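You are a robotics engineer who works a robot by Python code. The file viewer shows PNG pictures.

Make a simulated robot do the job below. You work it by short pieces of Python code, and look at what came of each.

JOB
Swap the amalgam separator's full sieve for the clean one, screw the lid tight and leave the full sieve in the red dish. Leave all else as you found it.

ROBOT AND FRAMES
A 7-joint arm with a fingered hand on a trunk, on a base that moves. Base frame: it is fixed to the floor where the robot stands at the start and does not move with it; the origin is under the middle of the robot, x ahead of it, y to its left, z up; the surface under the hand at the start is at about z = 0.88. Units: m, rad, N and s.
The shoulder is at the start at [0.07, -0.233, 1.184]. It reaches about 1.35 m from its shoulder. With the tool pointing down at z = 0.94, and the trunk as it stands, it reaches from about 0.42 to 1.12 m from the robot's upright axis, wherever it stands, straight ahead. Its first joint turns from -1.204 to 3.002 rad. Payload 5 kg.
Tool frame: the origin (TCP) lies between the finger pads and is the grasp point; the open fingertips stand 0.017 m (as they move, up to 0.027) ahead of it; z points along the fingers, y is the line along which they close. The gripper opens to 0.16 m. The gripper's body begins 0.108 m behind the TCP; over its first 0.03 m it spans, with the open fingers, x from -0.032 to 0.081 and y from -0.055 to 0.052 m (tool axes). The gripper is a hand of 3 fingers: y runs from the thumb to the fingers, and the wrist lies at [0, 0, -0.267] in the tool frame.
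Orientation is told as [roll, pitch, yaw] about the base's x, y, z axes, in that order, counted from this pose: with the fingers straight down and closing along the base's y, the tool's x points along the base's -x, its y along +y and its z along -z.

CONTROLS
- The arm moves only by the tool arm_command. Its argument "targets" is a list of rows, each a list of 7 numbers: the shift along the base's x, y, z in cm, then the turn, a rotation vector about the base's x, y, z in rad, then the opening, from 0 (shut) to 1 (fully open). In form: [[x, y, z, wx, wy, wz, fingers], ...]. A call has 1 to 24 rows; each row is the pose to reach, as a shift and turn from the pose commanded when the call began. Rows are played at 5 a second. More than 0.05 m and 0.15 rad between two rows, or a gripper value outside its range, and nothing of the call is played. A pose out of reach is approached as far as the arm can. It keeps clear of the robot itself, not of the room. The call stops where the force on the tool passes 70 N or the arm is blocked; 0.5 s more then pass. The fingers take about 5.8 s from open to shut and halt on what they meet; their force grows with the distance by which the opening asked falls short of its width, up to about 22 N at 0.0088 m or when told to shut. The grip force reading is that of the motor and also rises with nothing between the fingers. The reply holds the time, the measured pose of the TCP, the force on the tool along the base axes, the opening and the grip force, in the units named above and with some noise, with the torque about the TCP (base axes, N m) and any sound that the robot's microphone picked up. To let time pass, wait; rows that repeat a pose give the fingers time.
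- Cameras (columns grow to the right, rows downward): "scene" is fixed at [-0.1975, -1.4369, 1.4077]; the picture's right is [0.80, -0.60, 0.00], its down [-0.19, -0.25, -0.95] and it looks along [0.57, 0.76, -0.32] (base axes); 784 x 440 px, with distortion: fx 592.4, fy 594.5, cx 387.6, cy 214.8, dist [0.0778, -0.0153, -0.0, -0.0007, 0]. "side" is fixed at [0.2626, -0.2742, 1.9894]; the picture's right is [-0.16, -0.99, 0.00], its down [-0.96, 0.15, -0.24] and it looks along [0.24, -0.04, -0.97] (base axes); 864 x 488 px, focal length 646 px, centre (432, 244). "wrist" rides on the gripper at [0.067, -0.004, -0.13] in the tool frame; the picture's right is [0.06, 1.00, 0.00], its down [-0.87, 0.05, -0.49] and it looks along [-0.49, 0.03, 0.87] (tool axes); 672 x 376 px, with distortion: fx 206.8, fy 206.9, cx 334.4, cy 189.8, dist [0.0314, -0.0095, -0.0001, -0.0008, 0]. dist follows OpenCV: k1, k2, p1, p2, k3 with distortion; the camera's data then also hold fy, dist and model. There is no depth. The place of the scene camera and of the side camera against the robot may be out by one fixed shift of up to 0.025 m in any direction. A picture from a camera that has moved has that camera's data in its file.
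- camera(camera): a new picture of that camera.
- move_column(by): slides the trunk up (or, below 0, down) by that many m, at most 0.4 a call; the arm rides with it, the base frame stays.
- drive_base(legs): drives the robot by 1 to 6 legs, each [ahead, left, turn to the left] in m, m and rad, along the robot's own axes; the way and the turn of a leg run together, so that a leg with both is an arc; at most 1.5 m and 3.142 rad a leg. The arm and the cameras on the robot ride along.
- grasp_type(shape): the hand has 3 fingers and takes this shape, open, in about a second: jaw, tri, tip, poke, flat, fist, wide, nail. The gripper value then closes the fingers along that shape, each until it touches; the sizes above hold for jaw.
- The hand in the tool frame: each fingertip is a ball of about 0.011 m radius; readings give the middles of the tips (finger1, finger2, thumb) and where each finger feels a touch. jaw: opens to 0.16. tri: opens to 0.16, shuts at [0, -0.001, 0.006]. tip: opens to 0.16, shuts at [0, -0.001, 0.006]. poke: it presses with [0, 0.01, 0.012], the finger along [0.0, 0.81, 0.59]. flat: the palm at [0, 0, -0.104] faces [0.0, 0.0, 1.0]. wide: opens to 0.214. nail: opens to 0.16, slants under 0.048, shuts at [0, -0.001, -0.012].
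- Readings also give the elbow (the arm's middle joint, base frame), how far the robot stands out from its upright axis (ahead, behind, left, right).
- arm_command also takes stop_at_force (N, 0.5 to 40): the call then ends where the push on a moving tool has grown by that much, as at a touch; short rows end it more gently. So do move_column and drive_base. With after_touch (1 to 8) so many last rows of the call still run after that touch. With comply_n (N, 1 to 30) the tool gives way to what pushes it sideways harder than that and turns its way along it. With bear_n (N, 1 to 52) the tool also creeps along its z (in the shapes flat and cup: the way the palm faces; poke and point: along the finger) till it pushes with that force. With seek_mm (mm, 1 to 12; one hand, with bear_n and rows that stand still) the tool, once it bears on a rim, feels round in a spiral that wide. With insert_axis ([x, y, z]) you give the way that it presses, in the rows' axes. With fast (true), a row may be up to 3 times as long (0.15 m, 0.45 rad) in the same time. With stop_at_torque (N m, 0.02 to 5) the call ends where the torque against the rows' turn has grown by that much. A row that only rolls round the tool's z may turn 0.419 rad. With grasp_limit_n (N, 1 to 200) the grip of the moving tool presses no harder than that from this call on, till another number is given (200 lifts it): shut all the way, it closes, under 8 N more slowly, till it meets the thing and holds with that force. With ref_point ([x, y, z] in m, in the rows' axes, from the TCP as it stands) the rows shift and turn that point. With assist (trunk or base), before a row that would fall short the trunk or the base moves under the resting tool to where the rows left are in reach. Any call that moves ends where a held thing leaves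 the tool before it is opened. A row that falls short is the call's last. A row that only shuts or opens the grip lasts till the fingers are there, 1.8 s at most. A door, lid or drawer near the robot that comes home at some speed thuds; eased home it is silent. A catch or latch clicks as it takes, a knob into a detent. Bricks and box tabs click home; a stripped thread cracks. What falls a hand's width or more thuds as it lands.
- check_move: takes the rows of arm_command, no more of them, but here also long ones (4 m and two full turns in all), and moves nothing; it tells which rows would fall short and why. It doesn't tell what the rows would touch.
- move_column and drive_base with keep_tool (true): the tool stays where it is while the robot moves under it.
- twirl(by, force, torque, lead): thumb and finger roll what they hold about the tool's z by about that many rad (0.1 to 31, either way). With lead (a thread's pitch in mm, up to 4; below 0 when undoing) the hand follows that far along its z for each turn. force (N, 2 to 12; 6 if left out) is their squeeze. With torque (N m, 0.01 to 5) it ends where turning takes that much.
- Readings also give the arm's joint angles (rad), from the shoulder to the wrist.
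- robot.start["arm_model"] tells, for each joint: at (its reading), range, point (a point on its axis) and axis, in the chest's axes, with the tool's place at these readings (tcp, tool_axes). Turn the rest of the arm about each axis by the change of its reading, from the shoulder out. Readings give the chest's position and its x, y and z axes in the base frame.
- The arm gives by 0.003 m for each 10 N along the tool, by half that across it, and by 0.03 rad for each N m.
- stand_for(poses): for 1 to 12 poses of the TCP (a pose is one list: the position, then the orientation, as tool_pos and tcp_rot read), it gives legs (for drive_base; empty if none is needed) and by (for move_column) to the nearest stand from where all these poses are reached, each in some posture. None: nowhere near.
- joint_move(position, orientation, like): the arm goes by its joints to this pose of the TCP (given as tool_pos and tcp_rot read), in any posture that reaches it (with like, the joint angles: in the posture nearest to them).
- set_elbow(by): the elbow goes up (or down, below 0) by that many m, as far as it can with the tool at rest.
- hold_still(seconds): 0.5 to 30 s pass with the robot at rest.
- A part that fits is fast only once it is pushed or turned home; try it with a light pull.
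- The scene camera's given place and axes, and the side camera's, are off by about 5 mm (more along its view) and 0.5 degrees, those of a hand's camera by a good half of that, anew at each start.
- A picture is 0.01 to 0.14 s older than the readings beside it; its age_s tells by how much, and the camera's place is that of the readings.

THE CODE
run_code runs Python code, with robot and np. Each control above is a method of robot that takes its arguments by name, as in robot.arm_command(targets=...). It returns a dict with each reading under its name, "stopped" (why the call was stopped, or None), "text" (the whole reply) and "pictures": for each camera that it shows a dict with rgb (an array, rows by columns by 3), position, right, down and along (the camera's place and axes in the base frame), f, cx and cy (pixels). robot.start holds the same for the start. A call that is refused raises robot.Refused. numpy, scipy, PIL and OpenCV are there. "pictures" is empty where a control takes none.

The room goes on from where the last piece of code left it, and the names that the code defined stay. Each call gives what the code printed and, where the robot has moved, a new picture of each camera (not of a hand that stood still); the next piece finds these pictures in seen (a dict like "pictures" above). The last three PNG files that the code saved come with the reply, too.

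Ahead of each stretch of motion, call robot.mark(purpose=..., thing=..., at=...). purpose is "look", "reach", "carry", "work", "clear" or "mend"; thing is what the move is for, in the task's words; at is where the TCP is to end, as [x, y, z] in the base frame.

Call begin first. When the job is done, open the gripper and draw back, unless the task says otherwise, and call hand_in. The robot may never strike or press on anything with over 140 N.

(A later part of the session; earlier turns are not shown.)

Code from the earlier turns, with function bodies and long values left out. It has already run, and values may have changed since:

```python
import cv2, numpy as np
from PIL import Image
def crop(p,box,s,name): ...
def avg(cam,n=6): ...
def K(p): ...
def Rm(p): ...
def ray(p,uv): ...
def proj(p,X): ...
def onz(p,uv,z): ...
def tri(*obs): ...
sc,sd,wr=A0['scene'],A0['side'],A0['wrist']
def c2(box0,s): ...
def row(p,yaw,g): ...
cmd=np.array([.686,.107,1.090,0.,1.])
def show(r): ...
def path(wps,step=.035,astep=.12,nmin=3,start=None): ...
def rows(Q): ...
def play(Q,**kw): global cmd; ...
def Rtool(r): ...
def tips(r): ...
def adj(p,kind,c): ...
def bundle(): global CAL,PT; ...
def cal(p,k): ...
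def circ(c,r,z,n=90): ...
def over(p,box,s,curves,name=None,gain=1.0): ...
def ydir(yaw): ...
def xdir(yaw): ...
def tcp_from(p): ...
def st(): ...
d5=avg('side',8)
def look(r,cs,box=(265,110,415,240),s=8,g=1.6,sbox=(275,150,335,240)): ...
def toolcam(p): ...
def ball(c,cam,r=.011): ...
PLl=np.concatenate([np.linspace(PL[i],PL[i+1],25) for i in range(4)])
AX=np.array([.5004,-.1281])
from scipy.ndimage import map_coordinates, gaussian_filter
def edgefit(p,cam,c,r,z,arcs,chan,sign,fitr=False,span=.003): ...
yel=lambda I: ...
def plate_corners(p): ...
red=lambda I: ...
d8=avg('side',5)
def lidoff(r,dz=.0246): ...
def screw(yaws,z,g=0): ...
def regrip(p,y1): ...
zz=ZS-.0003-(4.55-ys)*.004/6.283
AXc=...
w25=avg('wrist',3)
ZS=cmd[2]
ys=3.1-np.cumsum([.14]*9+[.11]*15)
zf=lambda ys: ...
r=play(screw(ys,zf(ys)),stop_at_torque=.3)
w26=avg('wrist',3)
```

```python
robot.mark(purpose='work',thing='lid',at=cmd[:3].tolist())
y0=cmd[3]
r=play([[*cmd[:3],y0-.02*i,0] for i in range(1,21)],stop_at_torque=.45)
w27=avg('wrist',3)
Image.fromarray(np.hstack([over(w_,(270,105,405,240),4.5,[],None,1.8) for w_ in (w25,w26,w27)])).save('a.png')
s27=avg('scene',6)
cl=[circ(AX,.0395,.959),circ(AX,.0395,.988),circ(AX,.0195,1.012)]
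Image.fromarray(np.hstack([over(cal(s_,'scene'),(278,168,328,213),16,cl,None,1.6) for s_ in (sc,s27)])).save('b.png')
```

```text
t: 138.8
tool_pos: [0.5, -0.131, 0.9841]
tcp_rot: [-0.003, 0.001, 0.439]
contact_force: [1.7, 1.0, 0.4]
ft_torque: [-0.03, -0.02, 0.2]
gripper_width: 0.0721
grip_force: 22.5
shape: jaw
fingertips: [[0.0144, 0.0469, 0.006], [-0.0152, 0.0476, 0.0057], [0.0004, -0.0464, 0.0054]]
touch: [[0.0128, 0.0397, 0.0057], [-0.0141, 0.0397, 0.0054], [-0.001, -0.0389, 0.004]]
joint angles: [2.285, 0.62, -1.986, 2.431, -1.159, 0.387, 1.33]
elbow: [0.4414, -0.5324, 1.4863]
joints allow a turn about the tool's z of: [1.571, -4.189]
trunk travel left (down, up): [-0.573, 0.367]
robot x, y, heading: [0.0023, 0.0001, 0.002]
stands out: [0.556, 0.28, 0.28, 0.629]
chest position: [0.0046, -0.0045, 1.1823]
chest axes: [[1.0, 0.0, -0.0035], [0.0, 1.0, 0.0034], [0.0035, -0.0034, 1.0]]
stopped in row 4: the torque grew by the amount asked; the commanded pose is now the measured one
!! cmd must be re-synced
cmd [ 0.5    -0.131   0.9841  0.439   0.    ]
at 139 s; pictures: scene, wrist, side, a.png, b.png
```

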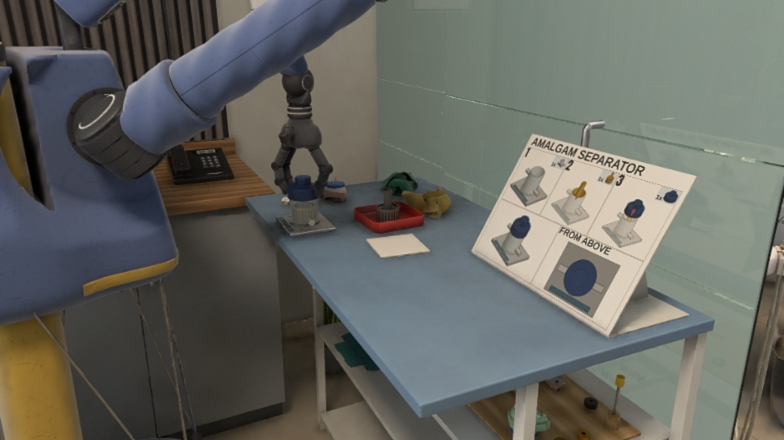

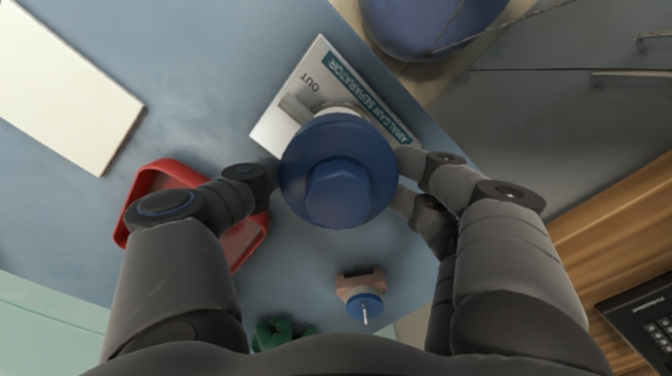

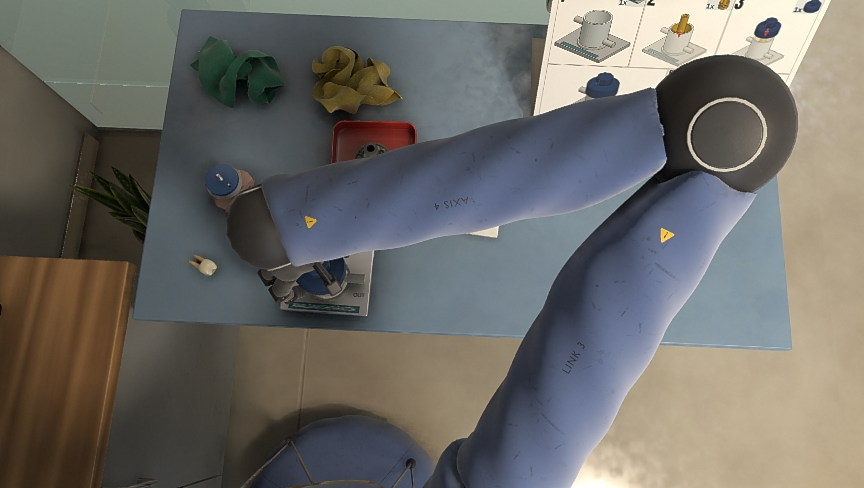

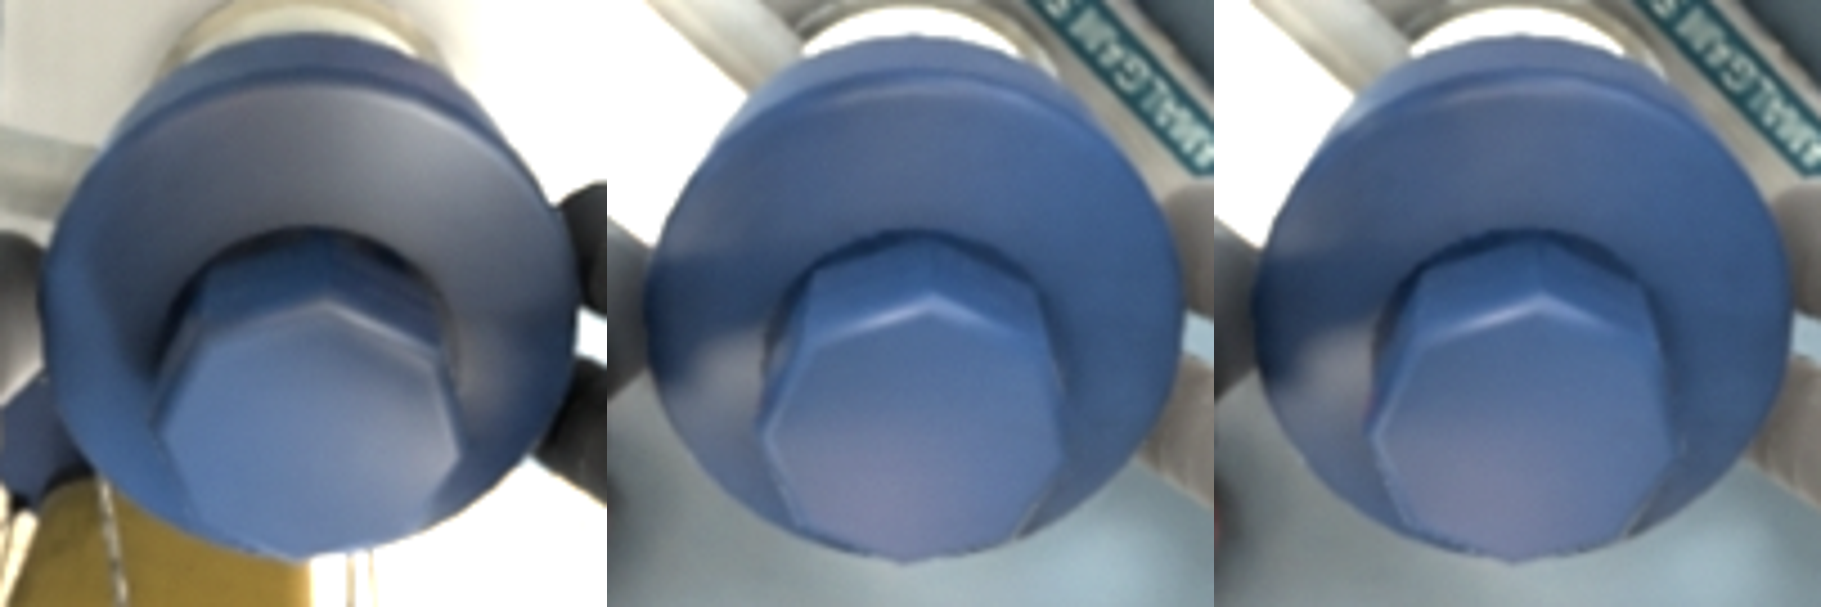

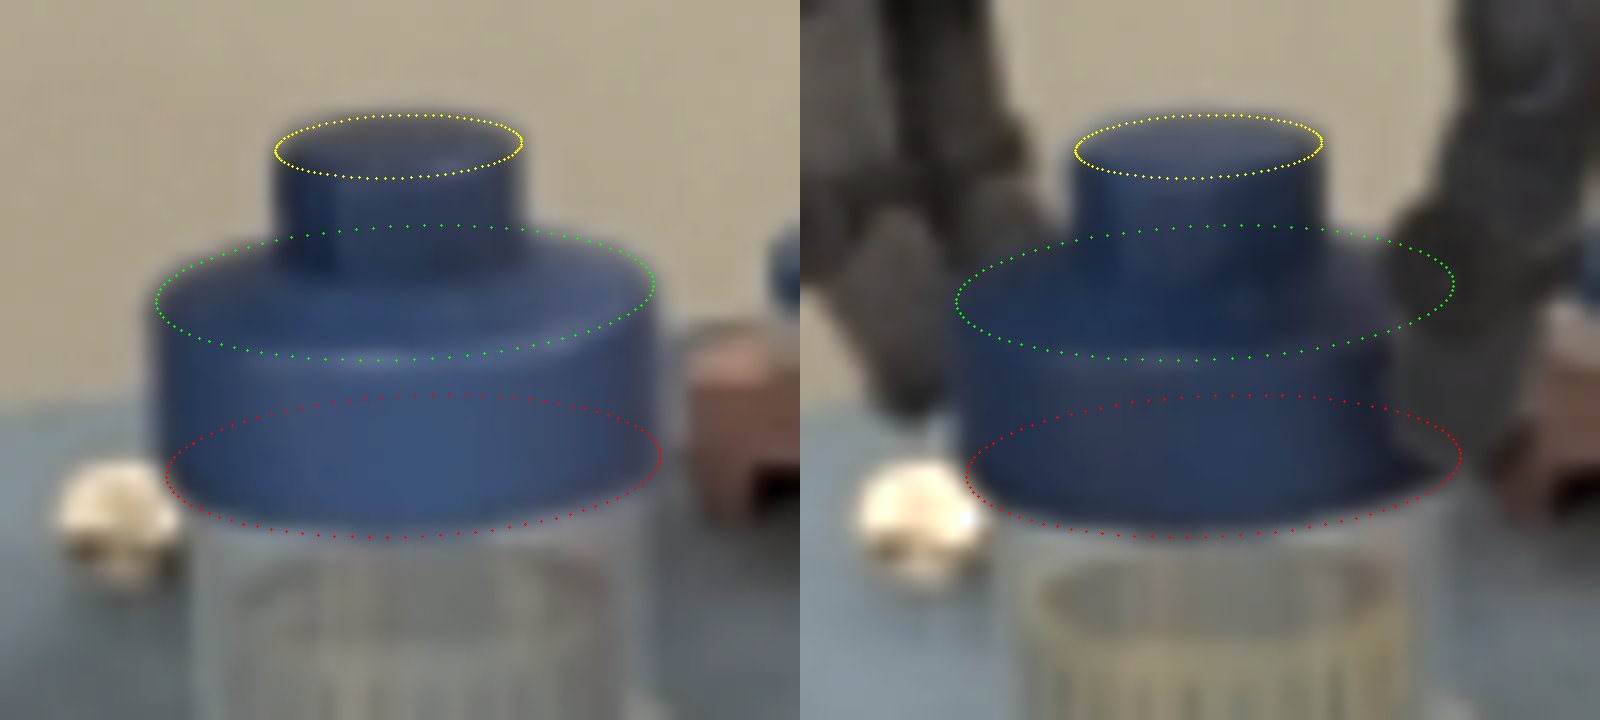

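```python
d9=avg('side',6)
def plate_ang(p):
    cam=cal(p,'side'); I=gaussian_filter(p['rgb'].astype(float)[...,0],.5); out=[]
    for (A_,B_,t0,t1) in [('pNR','pNL',.05,.8),('pNR','pFR',.05,.6)]:
        A_,B_=PT[A_],PT[B_]; Ln=np.linalg.norm(B_-A_); d=(B_-A_)/Ln; n=np.array([-d[1],d[0],0]); sg=np.sign(n[:2]@(A_[:2]-AX)); n*=sg; o=[]; ts=np.linspace(t0,t1,40)
        for t in ts:
            ss=np.linspace(-.005,.006,111); u=proj(cam,A_+(B_-A_)*t+ss[:,None]*n); v=map_coordinates(I,[u[:,1],u[:,0]],order=3); o.append(ss[np.argmin(np.gradient(v))])
        k_=np.polyfit((ts-.5)*Ln,o,1); out.append((round(float(np.degrees(k_[0]*sg)),2),round(float(k_[1]*1000),1)))
    return out
for n,p in dict(start=sd,opened=d5,before_screwing=d8,now=d9).items(): print(n,plate_ang(p))
Image.fromarray(np.hstack([over(cal(p,'side'),(270,230,385,325),7,[PLl],None,1.4) for p in (sd,d9)])).save('a.png')
Image.fromarray(np.hstack([over(cal(p,'wrist'),(235,20,440,170),4,[PLl],None,1.1) for p in (w26,w27)])).save('b.png')
```

```text
start [(-0.97, -0.5), (-0.59, 1.3)]
opened [(-2.22, -1.6), (-0.39, 1.3)]
before_screwing [(-0.31, 0.2), (-0.38, 1.3)]
now [(-0.91, 0.7), (-1.46, 1.3)]
at 139 s; pictures: a.png, b.png
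```

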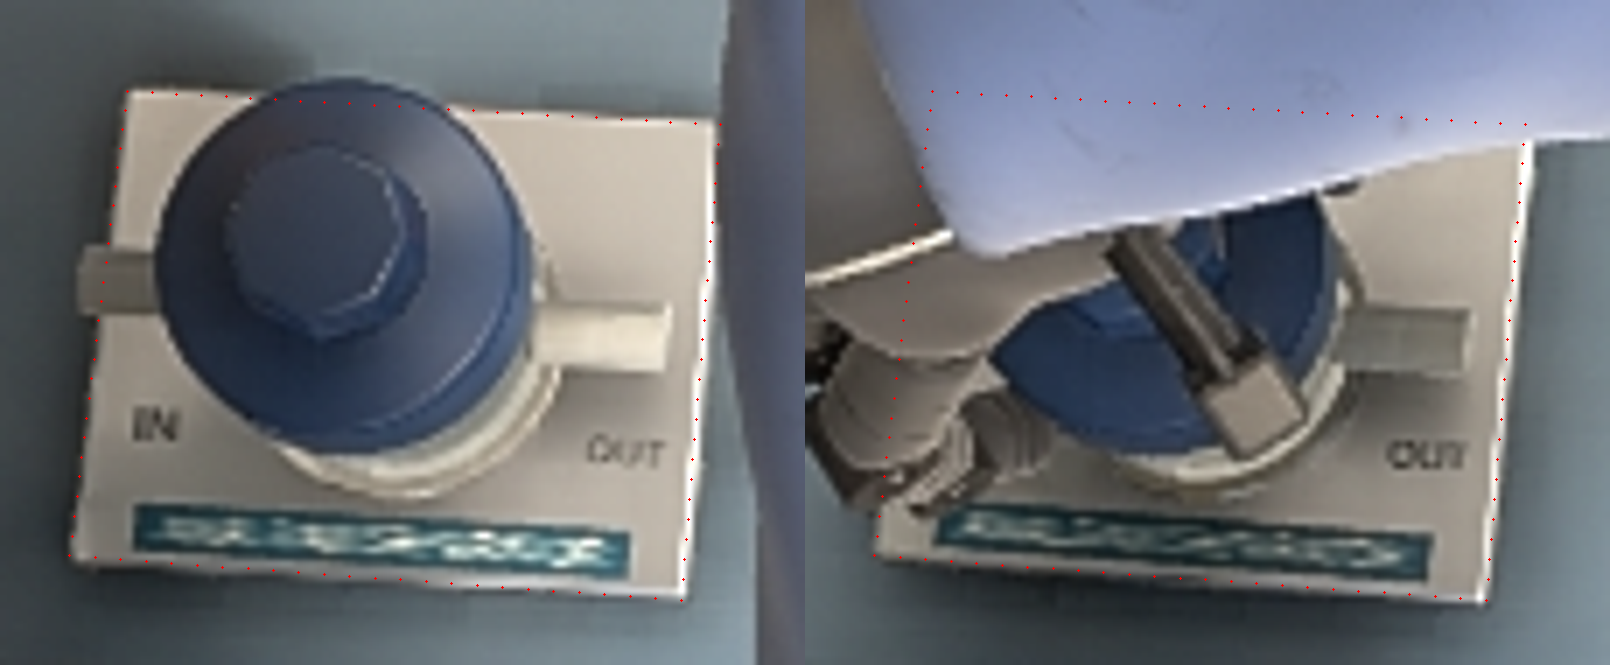

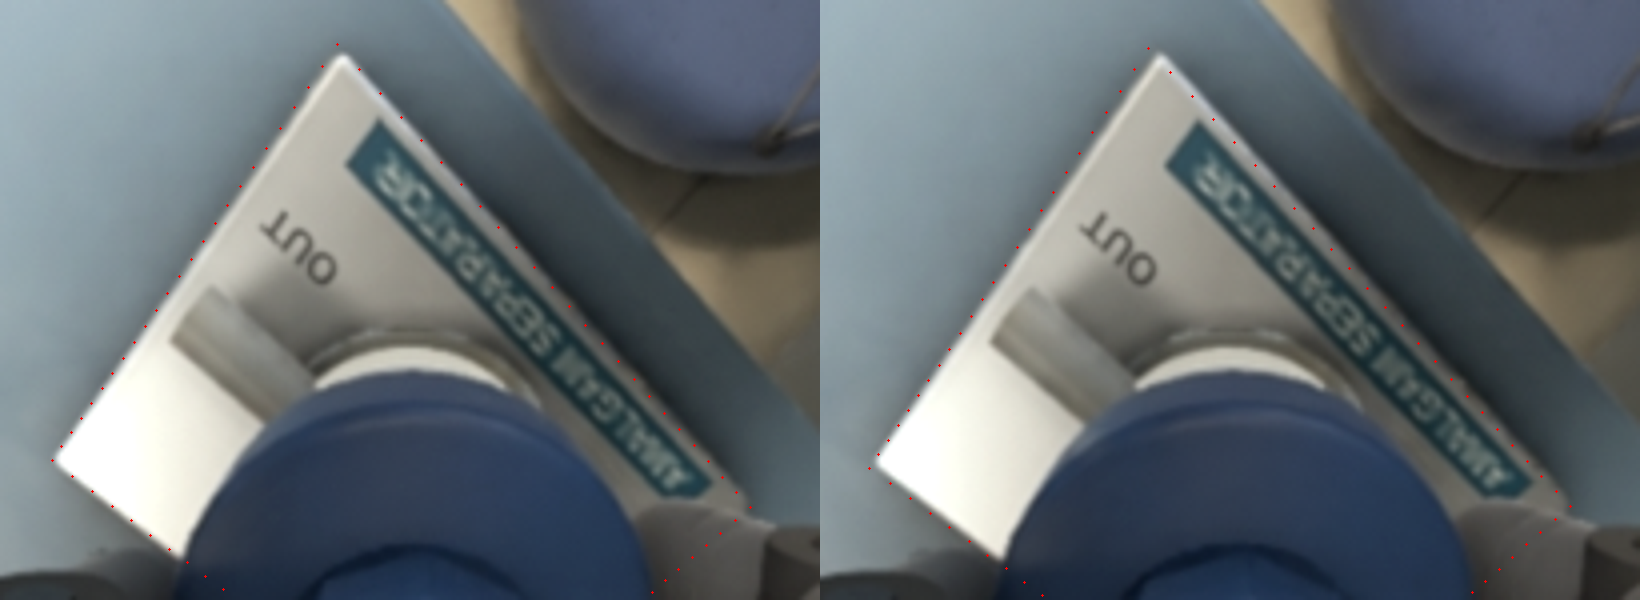

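```python
robot.mark(purpose='clear',thing='lid',at=[.51,-.11,1.12])
Q=np.vstack([[[*cmd[:4],.62]],path([[*cmd[:2],1.04,cmd[3],.74],[.51,-.11,1.12,cmd[3],.9]],step=.022,start=np.r_[cmd[:4],.62])])
r=play(Q)
sF=avg('scene',8); wF=avg('wrist',3); dF=avg('side',4)
Image.fromarray(np.vstack([over(p,(260,160,460,270),6,[],None,1.3) for p in (sc,sF)])).save('a.png')
Image.fromarray(np.hstack([over(cal(s_,'scene'),(278,168,328,238),14,cl,None,1.6) for s_ in (sc,sF)])).save('b.png')
for n,p in dict(start=sc,end=sF).items():
    v=p['rgb'][171:181,299:306,0].astype(float).mean(1); v=(v-v[-2:].mean())/(v[:2].mean()-v[-2:].mean()); print(n,'knob top row',round(171+v.sum(),2))
```

```text
t: 142.1
tool_pos: [0.5084, -0.1104, 1.1191]
tcp_rot: [-0.002, 0.002, 0.434]
contact_force: [0.0, 0.1, -0.4]
ft_torque: [-0.01, -0.02, -0.03]
gripper_width: 0.1435
grip_force: 0.0
shape: jaw
fingertips: [[0.0153, 0.0823, 0.0076], [-0.0153, 0.0819, 0.0081], [-0.0006, -0.084, 0.0043]]
joint angles: [2.456, 0.607, -1.883, 2.313, -1.237, 0.668, 1.267]
elbow: [0.3836, -0.523, 1.5485]
joints allow a turn about the tool's z of: [1.745, -4.189]
trunk travel left (down, up): [-0.573, 0.367]
robot x, y, heading: [0.0023, 0.0001, 0.002]
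stands out: [0.566, 0.28, 0.28, 0.619]
chest position: [0.0043, -0.0047, 1.1827]
chest axes: [[1.0, 0.0, -0.0033], [0.0, 1.0, 0.0035], [0.0033, -0.0035, 1.0]]
cmd [ 0.51  -0.11   1.12   0.439  0.9  ]
start knob top row 175.68
end knob top row 175.86
at 142 s; pictures: scene, wrist, side, a.png, b.png
```

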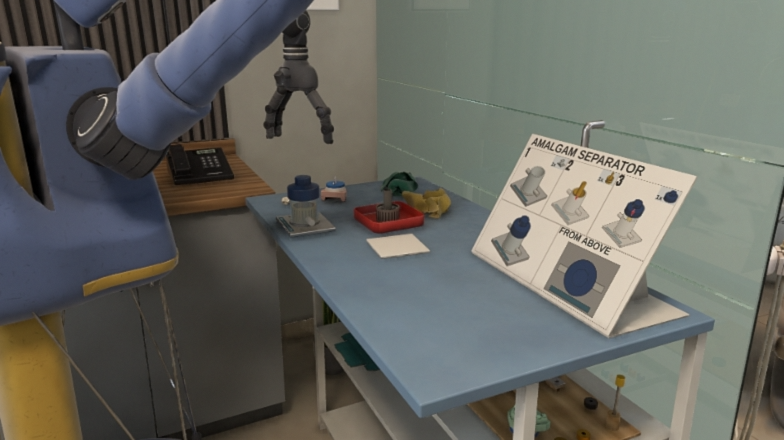

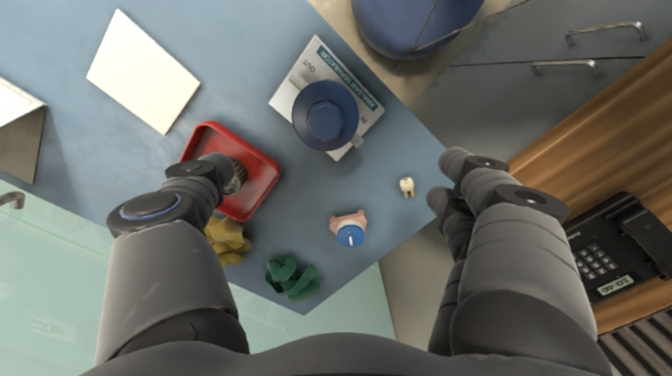

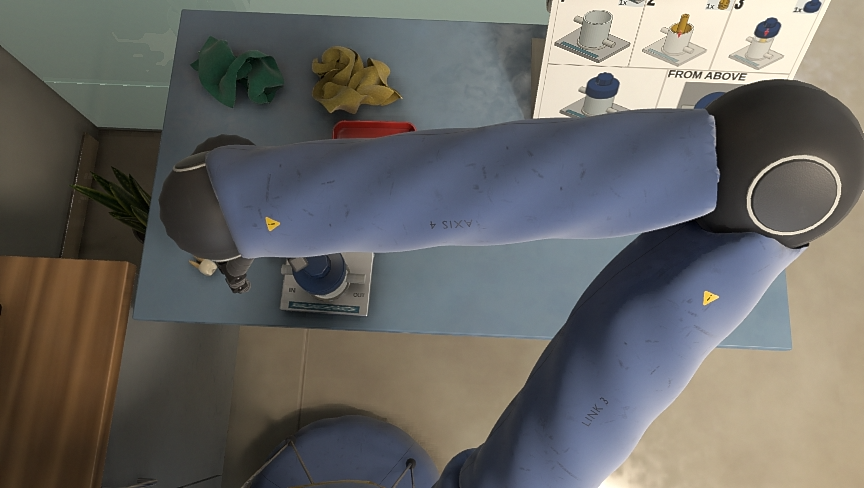

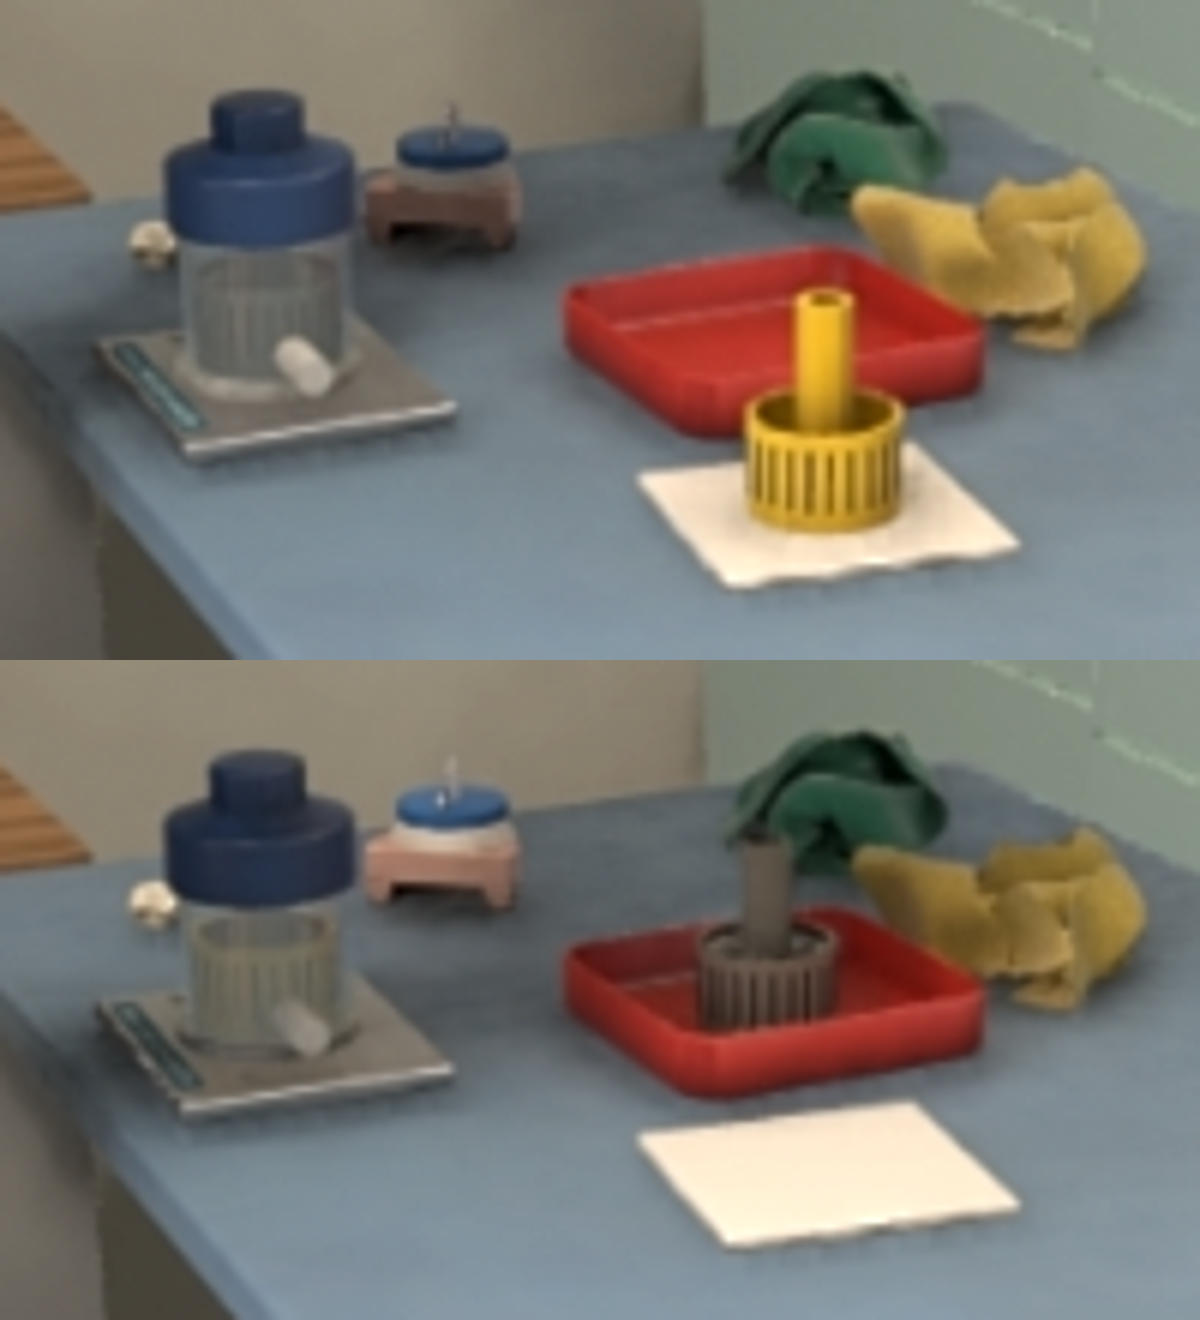

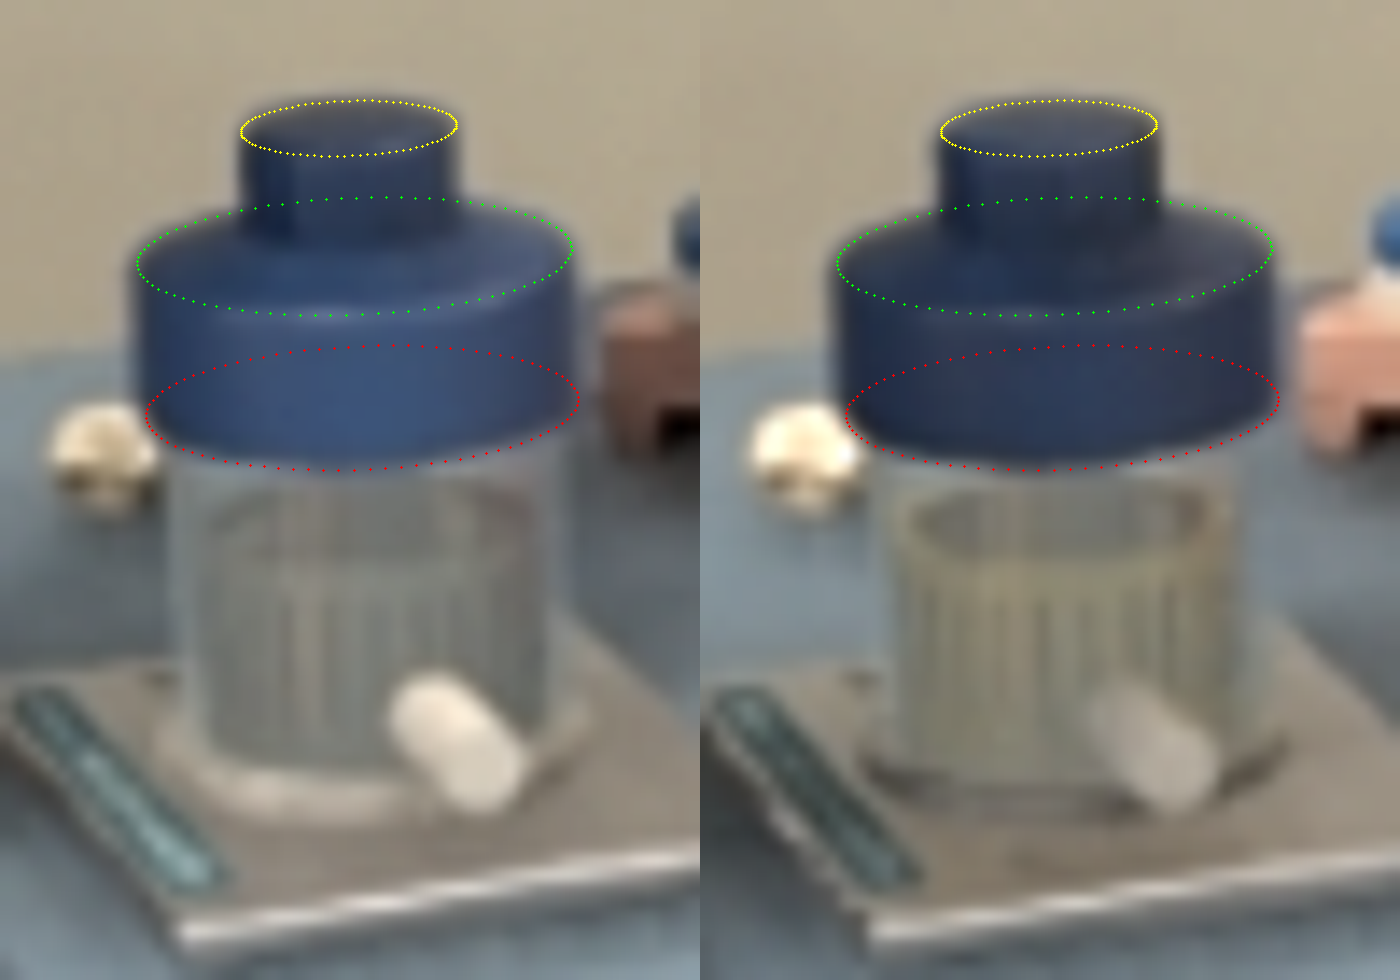

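Request:
hand_in()

```text
Handed in.
```

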